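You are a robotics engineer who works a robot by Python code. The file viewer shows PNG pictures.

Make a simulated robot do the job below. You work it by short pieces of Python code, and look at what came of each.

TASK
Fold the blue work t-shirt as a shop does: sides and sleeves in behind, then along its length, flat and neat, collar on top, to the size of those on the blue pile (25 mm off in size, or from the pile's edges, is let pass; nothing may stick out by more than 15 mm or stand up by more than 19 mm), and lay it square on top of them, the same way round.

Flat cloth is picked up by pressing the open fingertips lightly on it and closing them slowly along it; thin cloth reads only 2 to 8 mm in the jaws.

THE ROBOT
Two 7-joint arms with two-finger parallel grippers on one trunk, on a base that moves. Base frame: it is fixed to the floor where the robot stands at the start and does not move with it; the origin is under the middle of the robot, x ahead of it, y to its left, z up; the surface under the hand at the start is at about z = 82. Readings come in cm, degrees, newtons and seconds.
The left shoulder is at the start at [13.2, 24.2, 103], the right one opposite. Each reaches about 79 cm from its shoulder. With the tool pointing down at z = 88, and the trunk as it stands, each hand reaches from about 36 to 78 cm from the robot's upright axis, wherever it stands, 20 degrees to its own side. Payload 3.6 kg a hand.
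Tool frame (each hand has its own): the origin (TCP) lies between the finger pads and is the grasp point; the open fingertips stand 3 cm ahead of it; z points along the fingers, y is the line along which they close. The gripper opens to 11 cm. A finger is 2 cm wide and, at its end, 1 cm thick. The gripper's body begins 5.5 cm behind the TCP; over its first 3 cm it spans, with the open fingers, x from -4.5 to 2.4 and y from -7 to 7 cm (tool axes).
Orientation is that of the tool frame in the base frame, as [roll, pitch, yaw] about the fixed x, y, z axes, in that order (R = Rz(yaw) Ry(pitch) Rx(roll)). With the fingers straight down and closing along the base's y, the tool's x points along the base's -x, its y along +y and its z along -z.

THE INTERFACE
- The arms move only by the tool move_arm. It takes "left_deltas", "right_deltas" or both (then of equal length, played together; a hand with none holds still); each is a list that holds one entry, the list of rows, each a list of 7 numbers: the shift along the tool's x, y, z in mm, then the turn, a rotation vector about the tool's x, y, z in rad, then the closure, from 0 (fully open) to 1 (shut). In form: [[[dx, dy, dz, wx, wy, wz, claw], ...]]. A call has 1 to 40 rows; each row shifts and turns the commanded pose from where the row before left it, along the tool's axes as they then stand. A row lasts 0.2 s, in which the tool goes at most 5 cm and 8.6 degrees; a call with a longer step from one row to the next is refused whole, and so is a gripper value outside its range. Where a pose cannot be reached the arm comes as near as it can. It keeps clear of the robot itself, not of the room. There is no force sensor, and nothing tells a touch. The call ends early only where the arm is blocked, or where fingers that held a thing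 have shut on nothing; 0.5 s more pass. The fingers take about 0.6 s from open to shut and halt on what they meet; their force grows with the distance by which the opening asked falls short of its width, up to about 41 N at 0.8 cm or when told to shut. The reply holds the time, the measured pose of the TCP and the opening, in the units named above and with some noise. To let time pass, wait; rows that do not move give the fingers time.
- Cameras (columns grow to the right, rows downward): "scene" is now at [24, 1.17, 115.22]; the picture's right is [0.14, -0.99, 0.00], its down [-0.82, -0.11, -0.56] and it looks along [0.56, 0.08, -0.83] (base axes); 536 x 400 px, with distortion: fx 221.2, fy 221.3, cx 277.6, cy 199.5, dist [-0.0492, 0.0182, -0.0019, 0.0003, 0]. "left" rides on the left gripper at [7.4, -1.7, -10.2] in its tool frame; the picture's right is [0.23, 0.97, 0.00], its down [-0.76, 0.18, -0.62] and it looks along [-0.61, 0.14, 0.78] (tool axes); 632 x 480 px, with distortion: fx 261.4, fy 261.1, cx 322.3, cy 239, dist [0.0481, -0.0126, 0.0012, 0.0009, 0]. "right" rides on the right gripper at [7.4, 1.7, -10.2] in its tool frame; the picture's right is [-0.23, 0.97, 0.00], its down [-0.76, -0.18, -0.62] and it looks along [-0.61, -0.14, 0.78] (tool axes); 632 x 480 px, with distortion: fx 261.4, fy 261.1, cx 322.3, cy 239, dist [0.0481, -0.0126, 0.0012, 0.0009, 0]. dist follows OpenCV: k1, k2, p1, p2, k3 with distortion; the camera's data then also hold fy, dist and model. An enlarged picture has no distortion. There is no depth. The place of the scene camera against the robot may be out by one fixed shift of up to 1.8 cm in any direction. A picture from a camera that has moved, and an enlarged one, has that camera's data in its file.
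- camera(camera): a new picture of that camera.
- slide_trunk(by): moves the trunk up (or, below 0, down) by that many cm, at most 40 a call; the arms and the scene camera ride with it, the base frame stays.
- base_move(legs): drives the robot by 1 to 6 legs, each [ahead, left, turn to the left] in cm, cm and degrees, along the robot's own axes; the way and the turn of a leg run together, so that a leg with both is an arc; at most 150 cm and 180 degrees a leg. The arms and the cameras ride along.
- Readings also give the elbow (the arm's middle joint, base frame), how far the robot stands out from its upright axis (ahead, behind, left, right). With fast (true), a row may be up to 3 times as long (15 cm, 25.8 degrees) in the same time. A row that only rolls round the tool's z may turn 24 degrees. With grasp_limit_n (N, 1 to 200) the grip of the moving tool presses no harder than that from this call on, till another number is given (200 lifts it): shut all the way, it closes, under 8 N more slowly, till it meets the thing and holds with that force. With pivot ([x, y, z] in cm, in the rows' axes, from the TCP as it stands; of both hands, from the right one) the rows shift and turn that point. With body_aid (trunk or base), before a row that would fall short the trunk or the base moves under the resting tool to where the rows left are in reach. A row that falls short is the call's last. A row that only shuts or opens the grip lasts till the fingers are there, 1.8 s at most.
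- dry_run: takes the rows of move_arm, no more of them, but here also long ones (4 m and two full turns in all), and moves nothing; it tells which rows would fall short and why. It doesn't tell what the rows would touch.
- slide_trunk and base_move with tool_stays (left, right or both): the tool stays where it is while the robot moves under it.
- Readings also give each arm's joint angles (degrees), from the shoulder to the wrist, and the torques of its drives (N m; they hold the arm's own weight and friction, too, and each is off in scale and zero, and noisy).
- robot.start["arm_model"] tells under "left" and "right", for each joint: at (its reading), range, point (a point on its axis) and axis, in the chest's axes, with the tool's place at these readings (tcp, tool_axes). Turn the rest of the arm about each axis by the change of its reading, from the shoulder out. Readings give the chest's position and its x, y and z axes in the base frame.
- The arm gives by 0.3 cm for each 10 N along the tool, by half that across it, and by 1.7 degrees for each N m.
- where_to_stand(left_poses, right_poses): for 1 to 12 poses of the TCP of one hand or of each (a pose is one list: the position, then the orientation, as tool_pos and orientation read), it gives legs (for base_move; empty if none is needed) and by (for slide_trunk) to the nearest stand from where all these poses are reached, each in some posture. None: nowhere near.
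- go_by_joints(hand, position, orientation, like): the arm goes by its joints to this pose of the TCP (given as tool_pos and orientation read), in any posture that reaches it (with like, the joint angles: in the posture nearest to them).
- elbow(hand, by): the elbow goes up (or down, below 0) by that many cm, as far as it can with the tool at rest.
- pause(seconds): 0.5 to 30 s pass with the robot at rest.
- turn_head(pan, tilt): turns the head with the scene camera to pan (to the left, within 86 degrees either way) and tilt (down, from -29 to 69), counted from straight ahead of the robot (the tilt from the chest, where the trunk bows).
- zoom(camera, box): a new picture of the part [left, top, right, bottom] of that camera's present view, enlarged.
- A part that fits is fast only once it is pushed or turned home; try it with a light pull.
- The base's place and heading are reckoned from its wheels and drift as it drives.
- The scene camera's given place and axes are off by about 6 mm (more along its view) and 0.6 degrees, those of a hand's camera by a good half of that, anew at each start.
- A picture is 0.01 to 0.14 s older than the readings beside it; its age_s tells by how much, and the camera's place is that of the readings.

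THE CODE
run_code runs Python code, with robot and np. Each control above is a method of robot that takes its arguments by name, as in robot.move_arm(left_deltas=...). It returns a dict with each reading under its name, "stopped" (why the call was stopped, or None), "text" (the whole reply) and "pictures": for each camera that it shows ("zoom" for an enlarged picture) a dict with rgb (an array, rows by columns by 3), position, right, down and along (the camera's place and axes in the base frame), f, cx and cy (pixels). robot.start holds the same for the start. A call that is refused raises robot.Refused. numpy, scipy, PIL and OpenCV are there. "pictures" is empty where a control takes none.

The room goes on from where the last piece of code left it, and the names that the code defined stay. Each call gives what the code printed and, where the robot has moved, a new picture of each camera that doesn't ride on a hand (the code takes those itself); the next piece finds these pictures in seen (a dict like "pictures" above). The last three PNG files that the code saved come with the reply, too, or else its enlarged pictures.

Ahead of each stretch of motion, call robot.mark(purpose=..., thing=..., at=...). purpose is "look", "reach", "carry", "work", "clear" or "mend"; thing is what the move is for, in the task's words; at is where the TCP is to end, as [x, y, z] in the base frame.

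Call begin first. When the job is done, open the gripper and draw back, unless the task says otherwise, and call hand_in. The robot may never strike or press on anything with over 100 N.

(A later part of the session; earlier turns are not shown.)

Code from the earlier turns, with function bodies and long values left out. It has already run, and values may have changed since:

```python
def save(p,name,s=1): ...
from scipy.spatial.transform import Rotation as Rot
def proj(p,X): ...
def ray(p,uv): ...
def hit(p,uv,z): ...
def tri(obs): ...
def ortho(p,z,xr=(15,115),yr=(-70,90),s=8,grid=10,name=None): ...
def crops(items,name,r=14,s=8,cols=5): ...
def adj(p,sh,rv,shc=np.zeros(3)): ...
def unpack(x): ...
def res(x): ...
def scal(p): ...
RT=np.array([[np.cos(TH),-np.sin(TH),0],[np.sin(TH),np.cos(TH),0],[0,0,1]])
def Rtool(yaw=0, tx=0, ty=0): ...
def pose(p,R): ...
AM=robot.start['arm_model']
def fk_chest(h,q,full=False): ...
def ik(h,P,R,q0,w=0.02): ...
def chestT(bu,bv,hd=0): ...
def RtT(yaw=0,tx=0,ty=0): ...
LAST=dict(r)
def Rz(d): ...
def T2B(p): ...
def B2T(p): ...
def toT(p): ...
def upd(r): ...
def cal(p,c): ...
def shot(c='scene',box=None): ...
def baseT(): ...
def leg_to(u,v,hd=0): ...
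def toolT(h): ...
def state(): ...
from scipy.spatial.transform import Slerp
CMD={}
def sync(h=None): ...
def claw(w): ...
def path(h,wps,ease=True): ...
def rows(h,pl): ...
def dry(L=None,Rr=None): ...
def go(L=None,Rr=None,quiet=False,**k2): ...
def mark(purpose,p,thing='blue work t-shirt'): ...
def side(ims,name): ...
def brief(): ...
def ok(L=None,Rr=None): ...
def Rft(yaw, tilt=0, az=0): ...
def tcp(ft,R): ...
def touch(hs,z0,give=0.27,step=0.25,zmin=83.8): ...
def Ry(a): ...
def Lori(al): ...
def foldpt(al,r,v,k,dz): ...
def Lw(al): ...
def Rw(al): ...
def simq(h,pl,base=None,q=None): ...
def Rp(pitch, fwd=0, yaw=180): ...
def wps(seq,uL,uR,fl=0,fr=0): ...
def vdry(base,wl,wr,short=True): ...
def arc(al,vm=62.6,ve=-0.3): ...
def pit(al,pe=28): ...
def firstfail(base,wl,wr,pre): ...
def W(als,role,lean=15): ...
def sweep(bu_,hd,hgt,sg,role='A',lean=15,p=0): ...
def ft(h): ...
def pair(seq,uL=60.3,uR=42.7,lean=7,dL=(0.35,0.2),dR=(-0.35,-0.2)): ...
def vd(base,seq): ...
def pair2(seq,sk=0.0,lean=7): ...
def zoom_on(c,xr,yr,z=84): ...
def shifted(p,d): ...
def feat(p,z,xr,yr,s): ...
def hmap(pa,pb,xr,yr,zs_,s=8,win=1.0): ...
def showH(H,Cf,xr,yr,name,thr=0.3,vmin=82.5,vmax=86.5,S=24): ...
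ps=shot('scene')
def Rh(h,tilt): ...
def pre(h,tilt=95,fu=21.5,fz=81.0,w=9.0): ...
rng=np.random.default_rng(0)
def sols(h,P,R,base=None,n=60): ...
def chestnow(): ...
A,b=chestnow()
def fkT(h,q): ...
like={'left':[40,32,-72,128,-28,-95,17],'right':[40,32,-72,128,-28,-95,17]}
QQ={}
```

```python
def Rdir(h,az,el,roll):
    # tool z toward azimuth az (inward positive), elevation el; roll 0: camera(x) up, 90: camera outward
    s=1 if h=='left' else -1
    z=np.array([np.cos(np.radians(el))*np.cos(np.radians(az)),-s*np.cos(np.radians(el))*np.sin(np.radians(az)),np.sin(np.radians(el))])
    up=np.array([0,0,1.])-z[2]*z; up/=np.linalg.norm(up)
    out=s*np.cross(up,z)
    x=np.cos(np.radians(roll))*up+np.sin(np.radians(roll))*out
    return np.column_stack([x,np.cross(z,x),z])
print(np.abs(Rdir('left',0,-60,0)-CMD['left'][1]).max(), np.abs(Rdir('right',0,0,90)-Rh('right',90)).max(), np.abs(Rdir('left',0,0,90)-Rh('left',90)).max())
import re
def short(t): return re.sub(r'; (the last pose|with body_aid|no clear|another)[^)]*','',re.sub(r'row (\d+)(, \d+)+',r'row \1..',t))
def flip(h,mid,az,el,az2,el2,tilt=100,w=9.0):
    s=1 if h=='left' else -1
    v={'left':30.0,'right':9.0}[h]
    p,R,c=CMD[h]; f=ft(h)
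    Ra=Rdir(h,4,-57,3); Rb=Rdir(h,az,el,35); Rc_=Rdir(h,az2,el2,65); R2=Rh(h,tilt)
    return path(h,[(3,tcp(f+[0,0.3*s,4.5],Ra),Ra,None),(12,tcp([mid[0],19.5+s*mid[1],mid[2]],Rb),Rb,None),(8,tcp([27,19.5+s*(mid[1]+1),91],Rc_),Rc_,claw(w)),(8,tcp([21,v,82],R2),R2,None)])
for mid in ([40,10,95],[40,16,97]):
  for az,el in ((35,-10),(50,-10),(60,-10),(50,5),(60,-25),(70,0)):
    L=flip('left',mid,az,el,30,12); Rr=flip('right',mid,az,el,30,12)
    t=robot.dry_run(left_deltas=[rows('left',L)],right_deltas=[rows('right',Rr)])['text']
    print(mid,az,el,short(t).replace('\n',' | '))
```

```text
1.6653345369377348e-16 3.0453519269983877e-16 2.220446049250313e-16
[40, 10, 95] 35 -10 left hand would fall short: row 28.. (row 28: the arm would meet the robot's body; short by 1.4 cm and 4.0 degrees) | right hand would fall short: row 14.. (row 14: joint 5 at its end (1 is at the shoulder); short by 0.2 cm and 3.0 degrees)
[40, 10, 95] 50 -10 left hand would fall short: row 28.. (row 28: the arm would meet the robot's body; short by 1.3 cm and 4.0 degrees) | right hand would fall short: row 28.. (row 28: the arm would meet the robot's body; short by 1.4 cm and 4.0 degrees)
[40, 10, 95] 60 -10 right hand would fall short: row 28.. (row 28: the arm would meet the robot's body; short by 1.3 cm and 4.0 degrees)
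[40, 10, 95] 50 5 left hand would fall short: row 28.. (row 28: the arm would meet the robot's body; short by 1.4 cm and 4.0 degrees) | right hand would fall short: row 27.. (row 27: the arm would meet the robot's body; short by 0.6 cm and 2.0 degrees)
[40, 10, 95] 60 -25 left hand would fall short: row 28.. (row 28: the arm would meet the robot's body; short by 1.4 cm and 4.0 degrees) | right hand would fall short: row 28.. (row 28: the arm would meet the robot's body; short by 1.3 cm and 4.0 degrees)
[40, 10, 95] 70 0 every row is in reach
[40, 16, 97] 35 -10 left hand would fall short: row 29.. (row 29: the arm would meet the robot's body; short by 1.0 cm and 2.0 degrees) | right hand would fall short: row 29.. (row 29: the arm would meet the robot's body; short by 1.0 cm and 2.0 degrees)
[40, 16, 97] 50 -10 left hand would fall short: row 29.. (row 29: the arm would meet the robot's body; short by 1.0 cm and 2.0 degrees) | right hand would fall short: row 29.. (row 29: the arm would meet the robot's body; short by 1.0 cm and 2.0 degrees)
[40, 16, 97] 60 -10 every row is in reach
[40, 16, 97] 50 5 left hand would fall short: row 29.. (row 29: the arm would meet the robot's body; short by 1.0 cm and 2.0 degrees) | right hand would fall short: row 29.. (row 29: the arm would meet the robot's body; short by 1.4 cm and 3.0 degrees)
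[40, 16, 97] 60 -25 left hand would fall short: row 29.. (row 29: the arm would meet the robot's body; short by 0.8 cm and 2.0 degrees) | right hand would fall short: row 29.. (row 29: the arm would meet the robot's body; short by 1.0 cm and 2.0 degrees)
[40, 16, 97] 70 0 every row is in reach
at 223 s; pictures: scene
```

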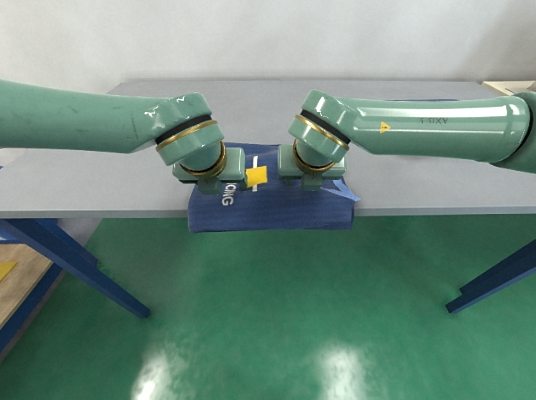

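```python
def wp(h,mid,az,el,az2,el2,back=0,tilt=110,fu=21.5,fz=80):
    s=1 if h=='left' else -1
    v={'left':30.0,'right':9.0}[h]
    f=ft(h); B=np.array([back,0,0])
    W=[(f+[0,0.3*s,4.5],Rdir(h,4,-57,3)),(np.array([mid[0],19.5+s*mid[1],mid[2]]),Rdir(h,az,el,35)),(np.array([27,19.5+s*(mid[1]+1),91])+B,Rdir(h,az2,el2,65)),(np.array([fu,v,fz])+B,Rh(h,tilt)),
       (np.array([27.5,v,81])+B,Rh(h,120)),(np.array([29.6,v,82.5])+B,Rh(h,90)),(np.array([48,v,108])+B,Rh(h,85))]
    du=-14.3
    W+=[(np.array([80+du,v,107]),Rh(h,85)),(np.array([66+du,v,96]),Rh(h,75)),(np.array([54.2+du,v,86.3]),Rh(h,64)),(np.array([47+du,v,90.3]),Rh(h,64))]
    return [(tcp(p,R),R,0.5) for p,R in W]
for back in (0,6):
 for mid,az,el in (([40,10,95],50,-10),([40,10,95],60,-10),([40,10,95],70,0),([40,16,97],35,-10),([40,16,97],50,-10),([40,16,97],60,-25),([42,12,97],45,-10)):
    L=wp('left',mid,az,el,30,12,back); Rr=wp('right',mid,az,el,30,12,back)
    t=robot.dry_run(left_deltas=[rows('left',L)],right_deltas=[rows('right',Rr)])['text']
    print(back,mid,az,el,short(t).replace('\n',' | '))
```

```text
0 [40, 10, 95] 50 -10 left hand would fall short: row 6 (row 6: the arm would meet the robot's body; short by 2.5 cm and 22.0 degrees) | right hand would fall short: row 6 (row 6: the arm would meet the robot's body; short by 2.6 cm and 22.0 degrees)
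0 [40, 10, 95] 60 -10 every row is in reach
0 [40, 10, 95] 70 0 every row is in reach
0 [40, 16, 97] 35 -10 left hand would fall short: row 6 (row 6: the arm would meet the robot's body; short by 2.5 cm and 22.0 degrees) | right hand would fall short: row 6 (row 6: the arm would meet the robot's body; short by 2.6 cm and 22.0 degrees)
0 [40, 16, 97] 50 -10 every row is in reach
0 [40, 16, 97] 60 -25 every row is in reach
0 [42, 12, 97] 45 -10 right hand would fall short: row 6 (row 6: the arm would meet the robot's body; short by 2.6 cm and 22.0 degrees)
6 [40, 10, 95] 50 -10 left hand would fall short: row 4 (row 4: the arm would meet the robot's body; short by 3.6 cm and 10.0 degrees) | right hand would fall short: row 4 (row 4: the arm would meet the robot's body; short by 3.2 cm and 9.0 degrees)
6 [40, 10, 95] 60 -10 every row is in reach
6 [40, 10, 95] 70 0 every row is in reach
6 [40, 16, 97] 35 -10 left hand would fall short: row 4 (row 4: the arm would meet the robot's body; short by 0.9 cm and 2.0 degrees) | right hand would fall short: row 4 (row 4: the arm would meet the robot's body; short by 0.9 cm and 2.0 degrees)
6 [40, 16, 97] 50 -10 every row is in reach
6 [40, 16, 97] 60 -25 every row is in reach
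6 [42, 12, 97] 45 -10 left hand would fall short: row 4 (row 4: the arm would meet the robot's body; short by 3.3 cm and 9.0 degrees) | right hand would fall short: row 4 (row 4: the arm would meet the robot's body; short by 3.2 cm and 8.0 degrees)
at 223 s; pictures: scene
```

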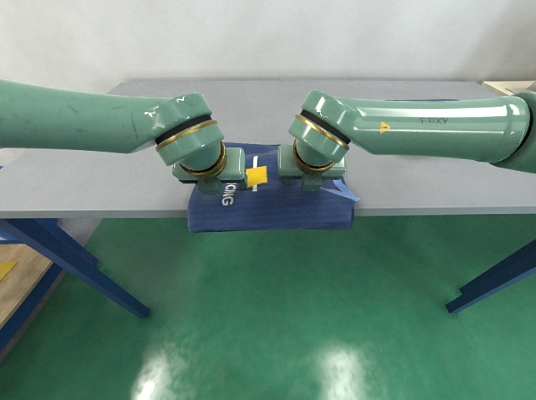

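```python
def flip2(h,mid=(39,14,96),az=62,el=-8,tilt=110,fu=21.0,fz=80,w=8.0):
    s=1 if h=='left' else -1
    v={'left':30.0,'right':9.0}[h]
    p,R,c=CMD[h]; f=ft(h)
    Ra=Rdir(h,4,-57,3); Rb=Rdir(h,az,el,35); Rc_=Rdir(h,30,12,65); R2=Rh(h,tilt)
    return path(h,[(3,tcp(f+[0,0.3*s,4.5],Ra),Ra,None),(11,tcp([mid[0],19.5+s*mid[1],mid[2]],Rb),Rb,None),(7,tcp([26,19.5+s*(mid[1]),91],Rc_),Rc_,claw(w)),(7,tcp([fu,v,fz],R2),R2,None)])
def gpts(p,R,c):
    w=11*(1-c)/2
    loc=[[x,y,z] for x in (-4.5,2.4) for y in (-7,7) for z in (-5.5,-12)]+[[x,s*(w+d),3] for x in (-1,1) for s in (-1,1) for d in (0,1)]+[[9.5,y,-10] for y in (-3.5,3.5)]
    return p+np.array(loc)@R.T
for mid,az,el in (((39,14,96),62,-8),((39,14,96),56,-8),((39,14,96),68,-8),((39,14,96),62,-16),((39,14,96),62,0)):
    L=flip2('left',mid,az,el); Rr=flip2('right',mid,az,el); print(mid,az,el,ok(L,Rr))
L=flip2('left'); Rr=flip2('right'); dry(L,Rr)
for i,(a,b_) in enumerate(zip(L,Rr)):
    ga,gb=gpts(*a),gpts(*b_); g=np.vstack([ga,gb]); m=g[:,0]>24.5
    print(i,'minz over table',g[m,2].min().round(1) if m.any() else None,'gap v',(ga[:,1].min()-gb[:,1].max()).round(1),end=' ; ')
```

```text
(39, 14, 96) 62 -8 True
(39, 14, 96) 56 -8 True
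(39, 14, 96) 68 -8 True
(39, 14, 96) 62 -16 True
(39, 14, 96) 62 0 True
left_deltas 28 max step 29.5 6.7
right_deltas 28 max step 29.5 6.7
every row is in reach
0 minz over table 83.4 gap v 3.5 ; 1 minz over table 84.9 gap v 3.9 ; 2 minz over table 86.1 gap v 4.4 ; 3 minz over table 86.9 gap v 6.3 ; 4 minz over table 87.6 gap v 8.8 ; 5 minz over table 88.4 gap v 11.4 ; 6 minz over table 89.2 gap v 13.5 ; 7 minz over table 90.0 gap v 15.2 ; 8 minz over table 90.6 gap v 17.1 ; 9 minz over table 91.1 gap v 19.0 ; 10 minz over table 90.9 gap v 20.7 ; 11 minz over table 90.5 gap v 22.2 ; 12 minz over table 90.1 gap v 23.4 ; 13 minz over table 89.6 gap v 24.0 ; 14 minz over table 88.8 gap v 23.8 ; 15 minz over table 87.7 gap v 23.6 ; 16 minz over table 86.2 gap v 23.4 ; 17 minz over table 85.1 gap v 23.4 ; 18 minz over table 87.6 gap v 23.3 ; 19 minz over table 85.8 gap v 23.4 ; 20 minz over table 86.2 gap v 23.6 ; 21 minz over table 85.0 gap v 23.6 ; 22 minz over table 83.7 gap v 22.2 ; 23 minz over table 82.3 gap v 20.4 ; 24 minz over table None gap v 18.5 ; 25 minz over table None gap v 16.4 ; 26 minz over table None gap v 14.2 ; 27 minz over table None gap v 12.0 ;
at 223 s; pictures: scene
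```

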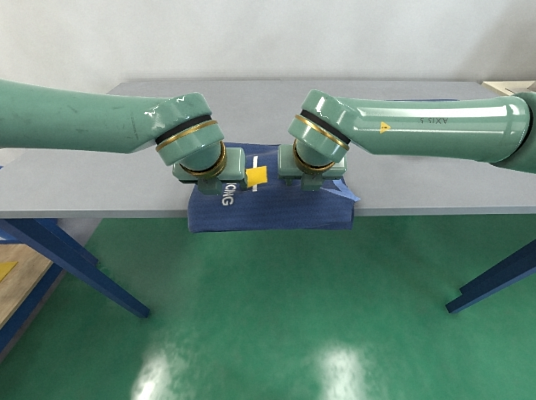

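```python
def flip2(h,mid=(38,14,97.5),az=62,el=-8,tilt=110,fu=20.5,fz=80,w=8.0):
    s=1 if h=='left' else -1
    v={'left':30.0,'right':9.0}[h]
    p,R,c=CMD[h]; f=ft(h)
    Ra=Rdir(h,4,-57,3); Rb=Rdir(h,az,el,35); Rc_=Rdir(h,30,12,65); R2=Rh(h,tilt)
    return path(h,[(3,tcp(f+[0,0.3*s,4.5],Ra),Ra,None),(11,tcp([mid[0],19.5+s*mid[1],mid[2]],Rb),Rb,None),(7,tcp([23.5,19.5+s*(mid[1]),92],Rc_),Rc_,claw(w)),(7,tcp([fu,v,fz],R2),R2,None)])
L=flip2('left'); Rr=flip2('right')
mz=[]
for a,b_ in zip(L,Rr):
    g=np.vstack([gpts(*a),gpts(*b_)]); m=g[:,0]>24.5; mz.append(round(g[m,2].min(),1) if m.any() else None)
print(mz)
if ok(L,Rr):
    mark('reach',L[-1][0]); go(L,Rr)
    print(LAST['left_joint angles'],LAST['right_joint angles'],B2T(LAST['left_elbow']),B2T(LAST['right_elbow']))
    pl=shot('left'); pr=shot('right'); side([pl['rgb'],pr['rgb']],'h.png')
    z1=zoom_on('scene',(14,58),(-3,43),83); save(z1,'z.png',2)
```

```text
[np.float64(83.4), np.float64(84.9), np.float64(86.1), np.float64(87.0), np.float64(87.9), np.float64(88.9), np.float64(89.9), np.float64(90.8), np.float64(91.6), np.float64(92.3), np.float64(92.2), np.float64(91.9), np.float64(91.6), np.float64(91.1), np.float64(90.2), np.float64(89.1), np.float64(87.5), np.float64(86.4), np.float64(88.8), np.float64(88.5), np.float64(87.2), np.float64(86.6), None, None, None, None, None, None]
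left hand would fall short: row 20, 21 (row 20: joint 4 at its end (1 is at the shoulder); short by 2.7 cm and 6.0 degrees; another posture of the arm reaches the last pose; with body_aid the robot looks for a place from which the rows are in reach)
right hand would fall short: row 20, 21 (row 20: joint 4 at its end (1 is at the shoulder); short by 2.7 cm and 6.0 degrees; another posture of the arm reaches the last pose; with body_aid the robot looks for a place from which the rows are in reach)
at 223 s; pictures: scene
```

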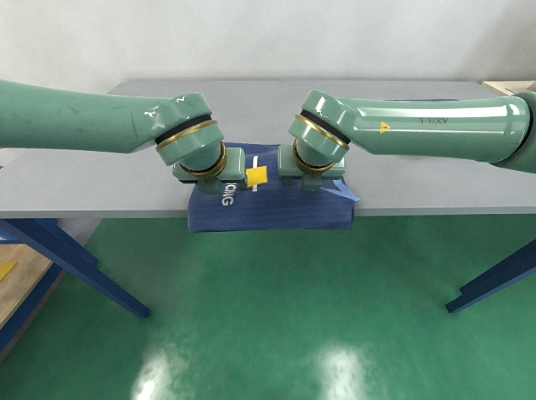

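```python
def flip2(h,mid=(38,14,97.5),az=62,el=-8,tilt=110,fu=20.5,fz=80,w=8.0):
    s=1 if h=='left' else -1
    v={'left':30.0,'right':9.0}[h]
    p,R,c=CMD[h]; f=ft(h)
    Ra=Rdir(h,4,-57,3); Rb=Rdir(h,az,el,35); Rc_=Rdir(h,33,20,65); R2=Rh(h,tilt)
    return path(h,[(3,tcp(f+[0,0.3*s,4.5],Ra),Ra,None),(11,tcp([mid[0],19.5+s*mid[1],mid[2]],Rb),Rb,None),(7,tcp([24.5,19.5+s*(mid[1]),91.5],Rc_),Rc_,claw(w)),(7,tcp([fu,v,fz],R2),R2,None)])
L=flip2('left'); Rr=flip2('right')
mz=[]
for a,b_ in zip(L,Rr):
    g=np.vstack([gpts(*a),gpts(*b_)]); m=g[:,0]>24.5; mz.append(float(round(g[m,2].min(),1)) if m.any() else 99)
print(mz)
if min(mz[3:])>84.3 and ok(L,Rr):
    mark('reach',L[-1][0]); go(L,Rr)
    print(LAST['left_joint angles'],LAST['right_joint angles'],B2T(LAST['left_elbow']),B2T(LAST['right_elbow']))
    pl=shot('left'); pr=shot('right'); side([pl['rgb'],pr['rgb']],'h.png')
    z1=zoom_on('scene',(14,58),(-3,43),83); save(z1,'z.png',2)
```

```text
[83.4, 84.9, 86.1, 87.0, 87.9, 88.9, 89.9, 90.8, 91.6, 92.3, 92.2, 91.9, 91.6, 91.1, 90.1, 88.6, 86.6, 85.6, 87.8, 88.2, 86.8, 85.5, 84.0, 99, 99, 99, 99, 99]
at 223 s; pictures: none, as the robot has not moved
```

```python
if ok(L,Rr):
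    mark('reach',L[-1][0]); go(L,Rr)
    print(LAST['left_joint angles'],LAST['right_joint angles'],B2T(LAST['left_elbow']),B2T(LAST['right_elbow']))
    pl=shot('left'); pr=shot('right'); side([pl['rgb'],pr['rgb']],'h.png')
    z1=zoom_on('scene',(14,58),(-3,43),83); save(z1,'z.png',2)
```

```text
Traceback (most recent call last):
  File "code95", line 3, in <module>
    mark('reach',L[-1][0]); go(L,Rr)
                            ~~^^^^^^
  File "code11", line 46, in go
    state()
    ~~~~~^^
  File "code10", line 29, in state
    p,R=toolT(h); print(h,p,'z',R[:,2],'x',R[:,0],'w',LAST[h+'_gripper_width'],'q',LAST[h+'_joint angles'],'tq',LAST[h+'_joint torques'][:4])
        ~~~~~^^^
  File "code10", line 26, in toolT
    def toolT(h): return B2T(LAST[h+'_tool_pos']), RT.T@Rm(LAST[h+'_orientation'])
                                                        ~~^^^^^^^^^^^^^^^^^^^^^^^^
TypeError: 'numpy.ndarray' object is not callable
at 230 s; pictures: scene
```

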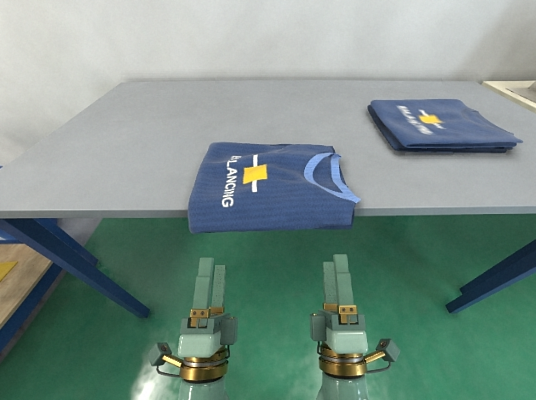

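```python
def Rm(o): return Rot.from_euler('xyz',o,degrees=True).as_matrix()
import types,builtins
used=set()
for n,f in list(globals().items()):
    if isinstance(f,types.FunctionType) and f.__globals__ is globals():
        def names(c):
            s=set(c.co_names)
            for k in c.co_consts:
                if isinstance(k,types.CodeType): s|=names(k)
            return s
        used|={(x) for x in names(f.__code__) if x in globals()}
print(sorted((x,type(globals()[x]).__name__) for x in used if not isinstance(globals()[x],(types.FunctionType,types.ModuleType))))
state()
for h in ('left','right'): print(h,'meas-cmd',toolT(h)[0]-CMD[h][0], np.degrees(Rot.from_matrix(toolT(h)[1]@CMD[h][1].T).as_rotvec()))
print(B2T(LAST['left_elbow']),B2T(LAST['right_elbow']))
pl=shot('left'); pr=shot('right'); save(pl,'l.png',2); save(pr,'r.png',2)
z1=zoom_on('scene',(14,58),(-3,43),83); save(z1,'z.png',2)
```

```text
[('A', 'ndarray'), ('AM', 'dict'), ('CAL', 'ndarray'), ('CMD', 'dict'), ('F', 'dict'), ('L0', 'dict'), ('LAST', 'dict'), ('PchipInterpolator', 'type'), ('R0', 'dict'), ('R0L', 'ndarray'), ('RT', 'ndarray'), ('Rc', 'ndarray'), ('Rot', 'type'), ('S0', 'dict'), ('S1', 'dict'), ('Slerp', 'type'), ('b', 'ndarray'), ('c0', 'ndarray'), ('keys', 'list'), ('rng', 'Generator'), ('robot', 'Robot'), ('tT', 'ndarray')]
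left [17.7 30.  78.9] z [0.9 0.  0.3] x [-0.  1.  0.] w 7.88 q [-5.7, 16.5, -42.1, 120.7, -106.0, -54.7, 30.8] tq [0.96, -1.91, 0.09, 5.35]
right [17.8  9.  78.9] z [0.9 0.  0.3] x [ 0. -1.  0.] w 7.98 q [0.3, 20.6, -49.2, 120.2, -96.5, -62.7, 28.1] tq [0.05, 0.13, -0.05, 7.26]
base [-23.3  18.8   0. ] chest [-12.1  19.2 103.5] [0.9153, -0.2515, -0.3147] trunk [-14.9, 61.4] stopped None t 229.8
left meas-cmd [-0.  -0.  -0.1] [ 0.3 -0.1  0.2]
right meas-cmd [ 0.1  0.  -0. ] [-0.1  0.1 -0. ]
[-20.7  50.3  74.2] [-17.8 -13.9  73.8]
at 230 s; pictures: l.png, r.png, z.png
```

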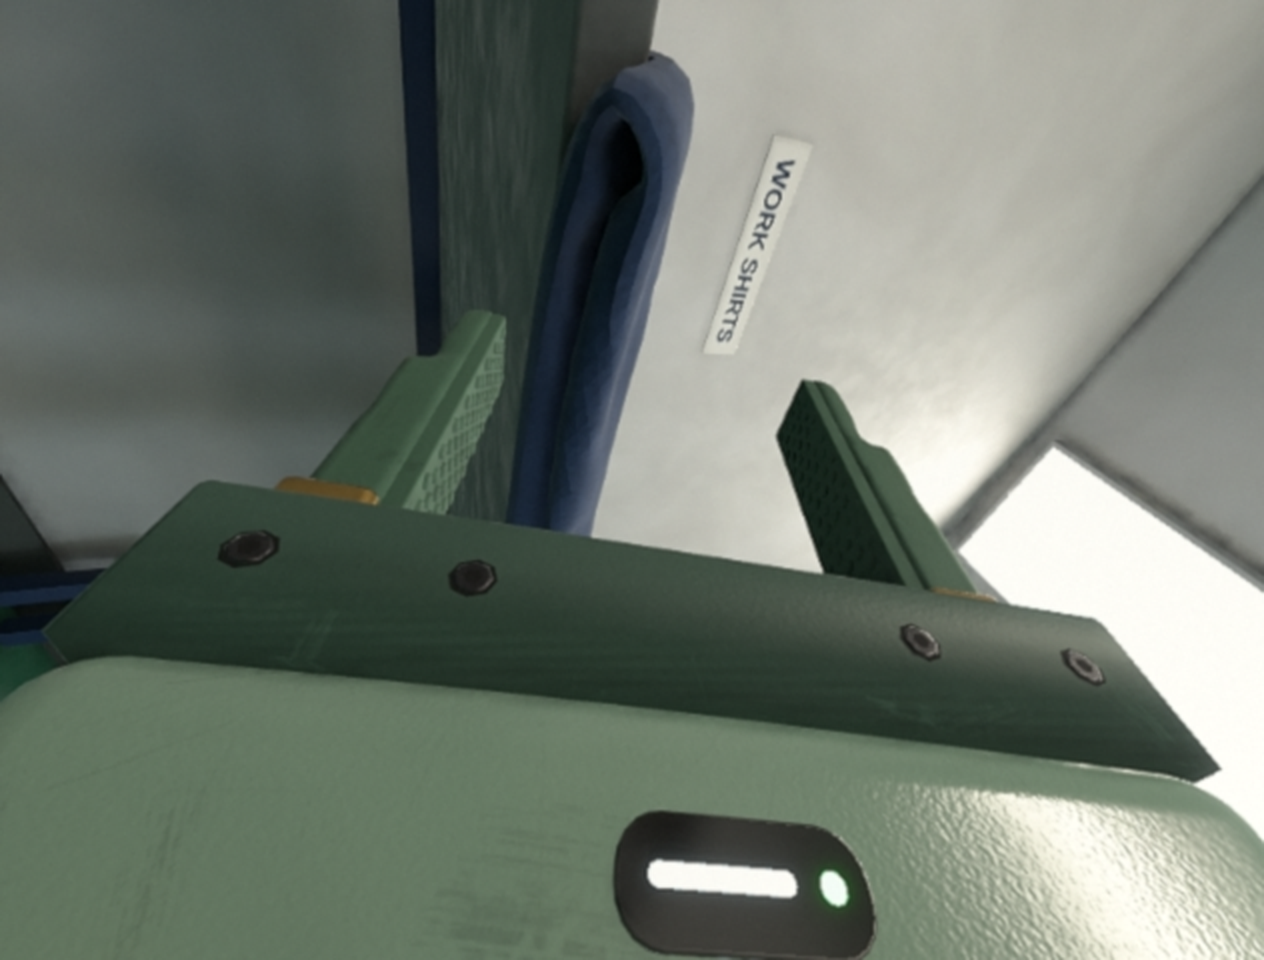

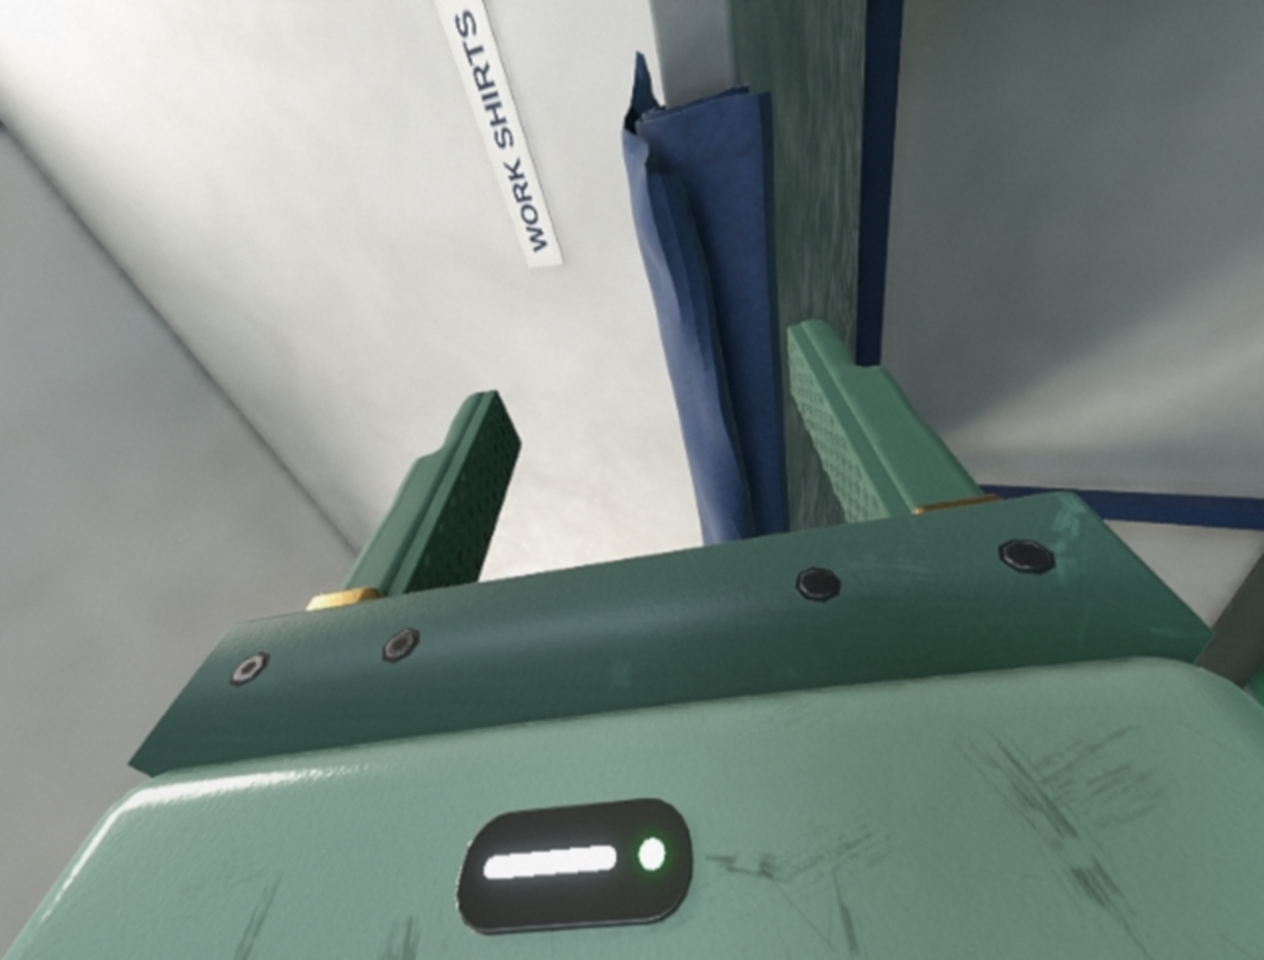

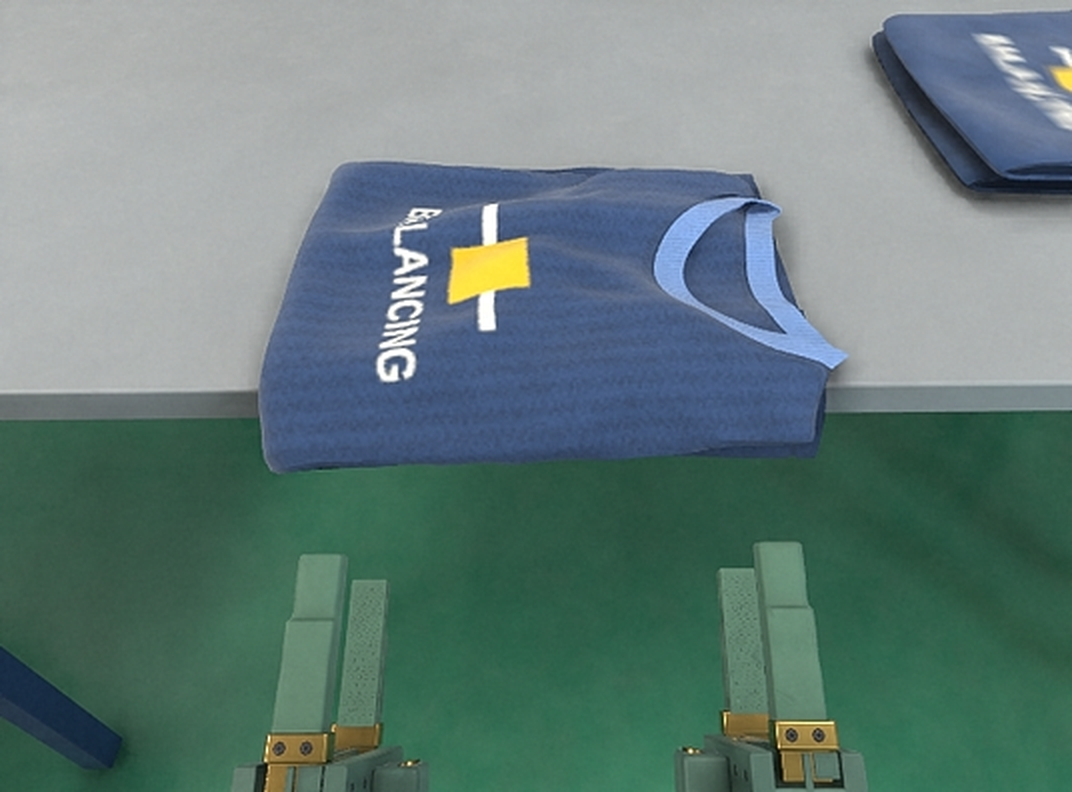

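```python
np.set_printoptions(precision=2)
print(pl['position'],pr['position'])
```

```text
[ 8.69 37.46 73.9 ] [ 8.8   1.61 73.91]
at 230 s; pictures: none, as the robot has not moved
```

```python
def h2(x,y): return np.array([(x+.5)/2-.5,(y+.5)/2-.5])
print('bottom right corner',tri([(z1,h2(816,457)),(pr,h2(771,93))]))
print('top right corner',tri([(z1,h2(813,440)),(pr,h2(650,168))]))
print('collar tip',tri([(z1,h2(848,355)),(pr,h2(639,52))]))
print('left corner',tri([(z1,h2(277,471)),(pl,h2(612,100))]))
# rim lines: intersect hand-camera rays with the sheet of scene rays through the rim
def rim(ph,pix,a,b_):
    n=np.cross(ray(z1,h2(*a)),ray(z1,h2(*b_))); 
    for q in pix:
        d=ray(ph,h2(*q)); t=n@(z1['position']-ph['position'])/(n@d); print('   ',q,ph['position']+t*d)
print('left lower rim'); rim(pl,[(562,165),(542,270),(522,400),(510,515)],(310,470),(600,459))
print('right lower rim'); rim(pr,[(771,100),(777,250),(783,400),(790,525)],(600,459),(810,457))
print('right top rim'); rim(pr,[(650,190),(690,330),(725,480)],(600,459),(810,441))
print('table top edge L'); rim(pl,[(657,10),(652,45)],(50,392),(1000,381))
print('table bottom edge L'); rim(pl,[(580,10),(570,100)],(50,419),(1000,411))
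print('table top edge R'); rim(pr,[(650,10),(660,90)],(50,392),(1000,381))
print('table bottom edge R'); rim(pr,[(731,10),(735,75)],(50,419),(1000,411))
for q in [(322,555),(369,580),(778,542),(737,569)]: print(q,hit(z1,h2(*q),84.5 if q[1]<560 else 76.2))
for h in ('left','right'):
    p,R=toolT(h); w=LAST[h+'_gripper_width']/2
    print(h,[p+R@[0,s*(w+d),3] for s in (1,-1) for d in (0,1)])
```

```text
bottom right corner (array([28.88,  3.34, 77.44]), [array([-1.1,  0.3]), array([-1. , -2.3])])
top right corner (array([27.45,  4.57, 81.11]), [array([ 0.4, -0.1]), array([0.4, 0.6])])
collar tip (array([32.65,  1.67, 82.73]), [array([ 0.1, -0. ]), array([0.1, 0.2])])
left corner (array([26.45, 35.85, 79.58]), [array([-3.4, -0.5]), array([-3.5,  6.6])])
left lower rim
    (562, 165) [27.08 34.26 78.64]
    (542, 270) [27.42 30.91 78.4 ]
    (522, 400) [27.84 25.26 78.17]
    (510, 515) [28.2  18.12 78.14]
right lower rim
    (771, 100) [28.94  3.65 77.41]
    (777, 250) [28.86  8.06 77.45]
    (783, 400) [28.72 14.33 77.55]
    (790, 525) [28.59 21.93 77.6 ]
right top rim
    (650, 190) [27.27  5.13 81.2 ]
    (690, 330) [27.17 10.1  80.62]
    (725, 480) [26.79 17.46 80.08]
table top edge L
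    (657, 10) [30.38 38.48 82.09]
    (652, 45) [30.36 37.61 82.12]
table bottom edge L
    (580, 10) [30.35 37.92 79.57]
    (570, 100) [30.39 35.62 79.55]
table top edge R
    (650, 10) [31.39  0.7  81.63]
    (660, 90) [31.3   2.83 81.7 ]
table bottom edge R
    (731, 10) [31.29  1.32 78.92]
    (735, 75) [31.25  2.96 78.96]
(322, 555) [18.32 29.92 84.5 ]
(369, 580) [21.33 29.87 76.2 ]
(778, 542) [18.97  9.03 84.5 ]
(737, 569) [21.99  9.03 76.2 ]
left [array([19.14, 29.98, 83.64]), array([18.8 , 29.97, 84.58]), array([21.85, 30.03, 76.24]), array([22.2 , 30.03, 75.3 ])]
right [array([21.97,  9.  , 76.21]), array([22.31,  9.  , 75.27]), array([19.26,  9.01, 83.71]), array([18.92,  9.01, 84.65])]
at 230 s; pictures: none, as the robot has not moved
```

```python
def lowT(h,T,tilt,w):
    "TCP pose such that the lower finger's pad tip is at T"
    R=Rh(h,tilt); up=R[:,1]*(1 if h=='left' else -1)
    return np.array(T,float)+up*w/2-3*R[:,2], R, claw(w)
def scoop(h,tm):
    v={'left':30.0,'right':9.0}[h]; dz={'left':0.15,'right':-0.35}[h]
    return path(h,[(5,*lowT(h,[27.0,v,74.6+dz],tm-5,6.5)),(3,*lowT(h,[29.7,v,76.6+dz],tm,6.5)),(3,*lowT(h,[29.8,v,79.0+dz],tm,6.5))])
for tm in (130,140,145,150):
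    L=scoop('left',tm); Rr=scoop('right',tm)
    L2=L+[lowT('left',[29.8,30,82],90,6.5)]; R2=Rr+[lowT('right',[29.8,9,81.6],90,6.5)]
    print(tm); dry(L2,R2)
    for h,pp in (('left',L),('right',Rr)):
        s=simq(h,pp); print(s[-1][0],s[-1][2],s[-1][3])
```

```text
130
left_deltas 12 max step 57.1 40.0
right_deltas 12 max step 58.1 40.0
every row is in reach
[  14.08   14.18  -41.84   99.16 -115.89  -68.77   56.28] [-10.36  49.14  72.14] [10.86 30.01 67.49]
[  18.     16.59  -47.9    97.45 -108.68  -74.36   54.59] [ -8.54 -11.8   72.41] [10.86  9.   66.99]
140
left_deltas 12 max step 64.7 50.0
right_deltas 12 max step 65.6 50.0
every row is in reach
[  18.29   12.22  -42.1    88.54 -120.3   -82.49   69.77] [-8.11 48.07 72.04] [13.17 30.01 64.38]
[  21.57   13.93  -47.68   86.67 -113.96  -86.88   68.2 ] [ -6.62 -10.39  72.3 ] [13.17  9.   63.88]
145
left_deltas 12 max step 68.3 55.0
right_deltas 12 max step 69.3 55.0
every row is in reach
[  20.5    10.65  -41.62   82.81 -121.55  -89.79   76.22] [-6.89 47.24 72.03] [14.53 30.   62.99]
[  23.48   12.06  -46.95   80.84 -115.6   -93.75   74.84] [-5.56 -9.4  72.29] [14.53  9.   62.49]
150
left_deltas 12 max step 71.9 60.0
right_deltas 12 max step 72.9 60.0
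every row is in reach
[  22.85    8.77  -40.76   76.78 -122.16  -97.55   82.78] [-5.6  46.25 72.09] [15.99 30.01 61.72]
[  25.52    9.88  -45.81   74.67 -116.58 -101.17   81.64] [-4.41 -8.26 72.35] [15.99  9.   61.22]
at 230 s; pictures: scene
```

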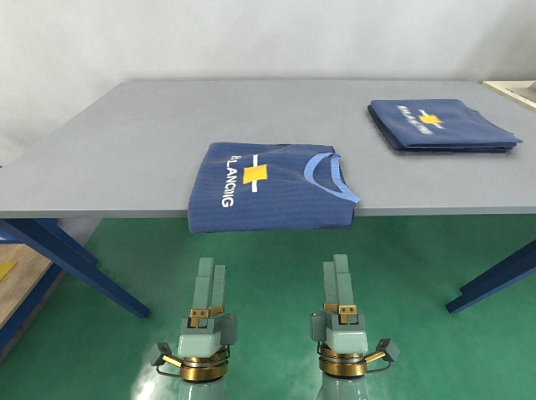

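```python
VH={'left':30.0,'right':9.0}; DZ={'left':0.15,'right':-0.35}
def scoop(h,tm=145):
    v=VH[h]; dz=DZ[h]
    return path(h,[(6,*lowT(h,[27.0,v,74.6+dz],tm-7,6.5)),(3,*lowT(h,[29.7,v,76.3+dz],tm,6.5)),(2,*lowT(h,[30.0,v,77.8+dz],tm,6.5))])
L=scoop('left'); Rr=scoop('right')
mark('reach',L[-1][0])
if ok(L,Rr): go(L,Rr,quiet=True); brief()
pl=shot('left'); pr=shot('right'); save(pl,'l.png',2); save(pr,'r.png',2)
z1=zoom_on('scene',(14,58),(-3,43),83); save(z1,'z.png',2)
```

```text
l z=77.31 cmd=77.36 w=6.49 tq=[8.44, -2.06, 1.13, 4.97, -0.19, -0.09] | r z=76.82 cmd=76.86 w=6.49 tq=[6.89, -1.06, 0.7, 6.19, -0.34, -0.3]
at 232 s; pictures: scene, l.png, r.png, z.png
```

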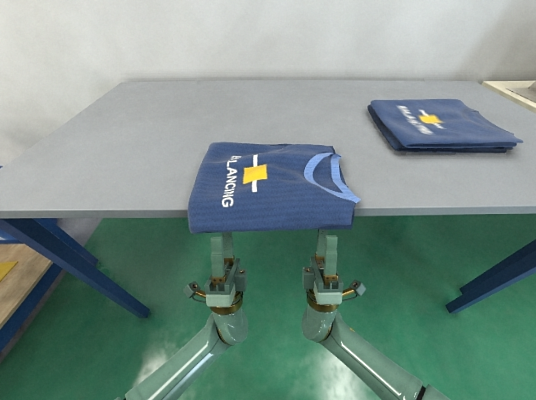

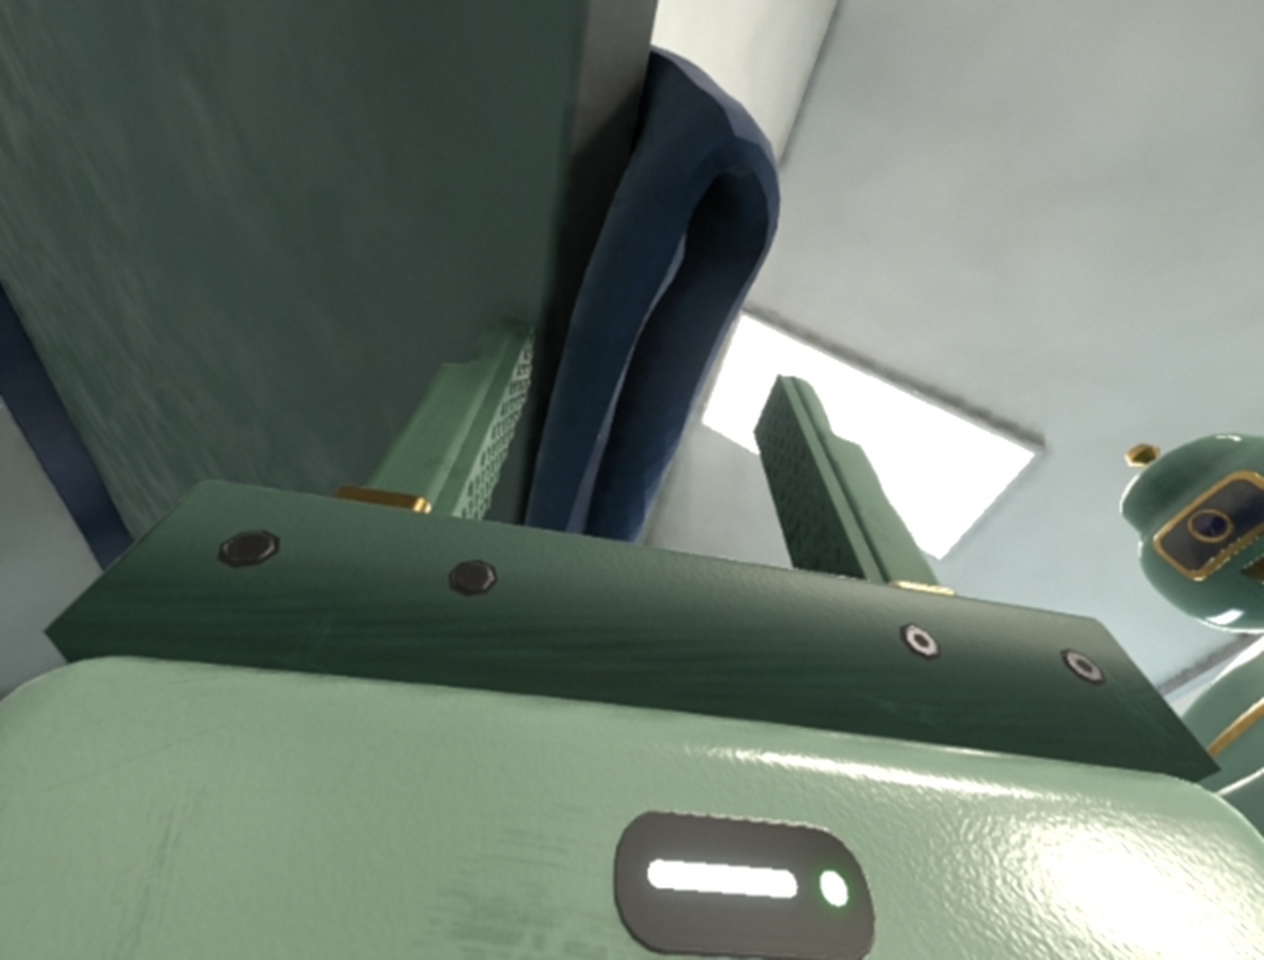

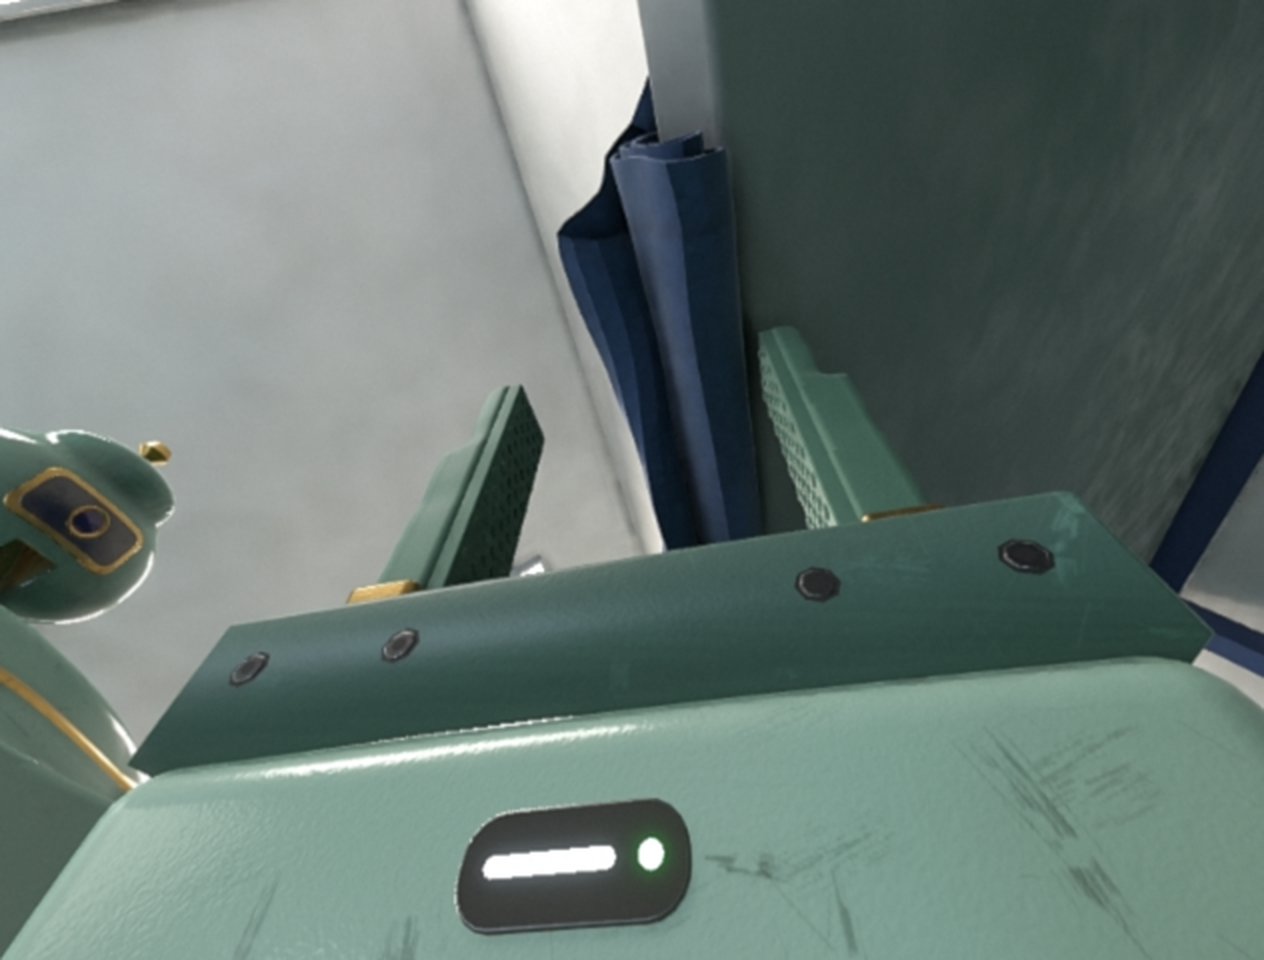

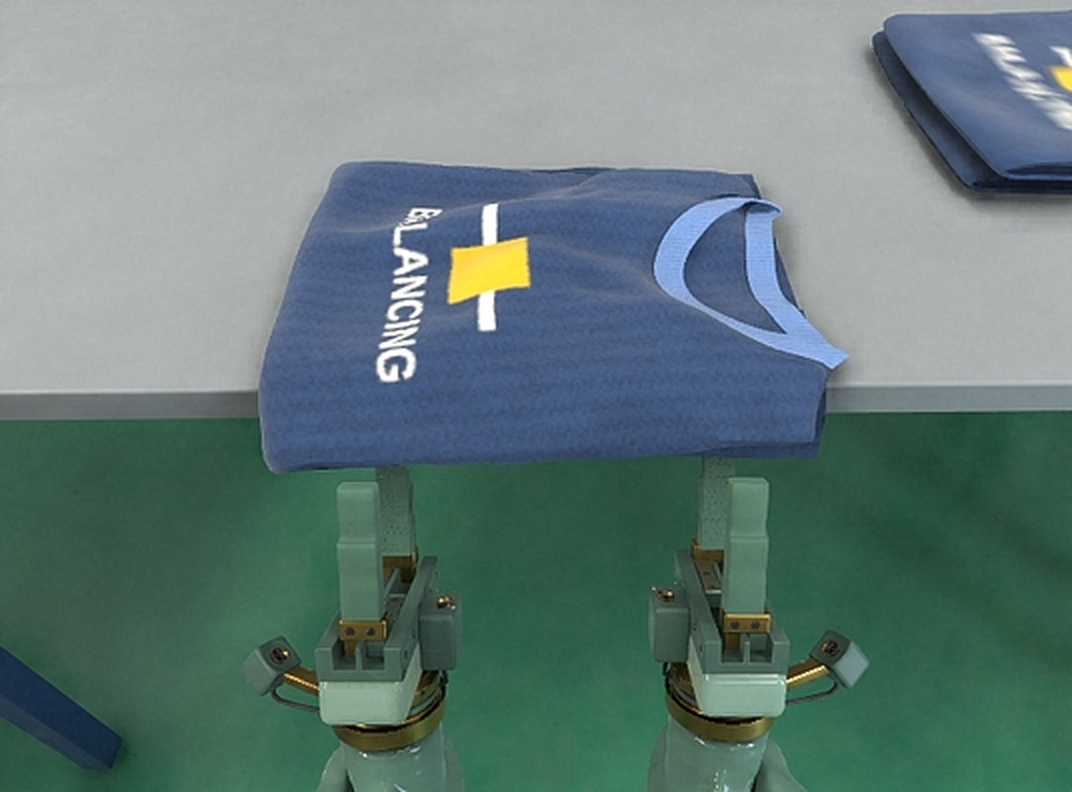

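```python
def x2(o1,p1,ph,q):
    d1=np.array(p1)-np.array(o1); d=ray(ph,h2(*q))[[0,2]]; o=ph['position'][[0,2]]
    t=np.linalg.solve(np.column_stack([d1,-d]),o-np.array(o1)); return np.array(o1)+t[0]*d1
print('L top',x2((8.69,73.9),(30.38,82.09),pl,(657,10)),'L bot',x2((8.69,73.9),(30.35,79.57),pl,(587,10)))
print('R top',x2((8.8,73.91),(31.39,81.63),pr,(639,10)),'R bot',x2((8.8,73.91),(31.29,78.92),pr,(708,10)))
print('R rim',x2((8.8,73.91),(28.94,77.41),pr,(726,150)),x2((8.8,73.91),(28.94,77.41),pr,(662,162)))
```

```text
L top [31.02 82.33] L bot [31.   79.74]
R top [31.16 81.55] R bot [30.96 78.85]
R rim [29.97 77.59] [28.06 77.26]
at 232 s; pictures: none, as the robot has not moved
```

```python
ZT={'left':82.3,'right':81.55}
def hinge(h):
    v=VH[h]; z=ZT[h]
    return path(h,[(2,*lowT(h,[30.4,v,z-3.5],145,6.5)),(2,*lowT(h,[30.0,v,z-2.5],143,6.5)),(3,*lowT(h,[29.9,v,z-1.4],128,6.5)),(4,*lowT(h,[30.1,v,z-0.4],105,6.0)),(3,*lowT(h,[30.35,v,z+0.1],90,5.0))])
L=hinge('left'); Rr=hinge('right')
mark('reach',L[-1][0])
if ok(L,Rr): go(L,Rr,quiet=True); brief()
pl=shot('left'); pr=shot('right'); save(pl,'l.png',2); save(pr,'r.png',2)
z1=zoom_on('scene',(14,58),(-3,43),83); save(z1,'z.png',2)
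```

```text
l z=84.88 cmd=84.90 w=4.98 tq=[5.39, -3.83, -0.36, 5.18, -0.19, 0.66] | r z=84.07 cmd=84.15 w=4.98 tq=[4.2, -2.17, -0.31, 6.93, -0.57, 0.45]
at 236 s; pictures: scene, l.png, r.png, z.png
```

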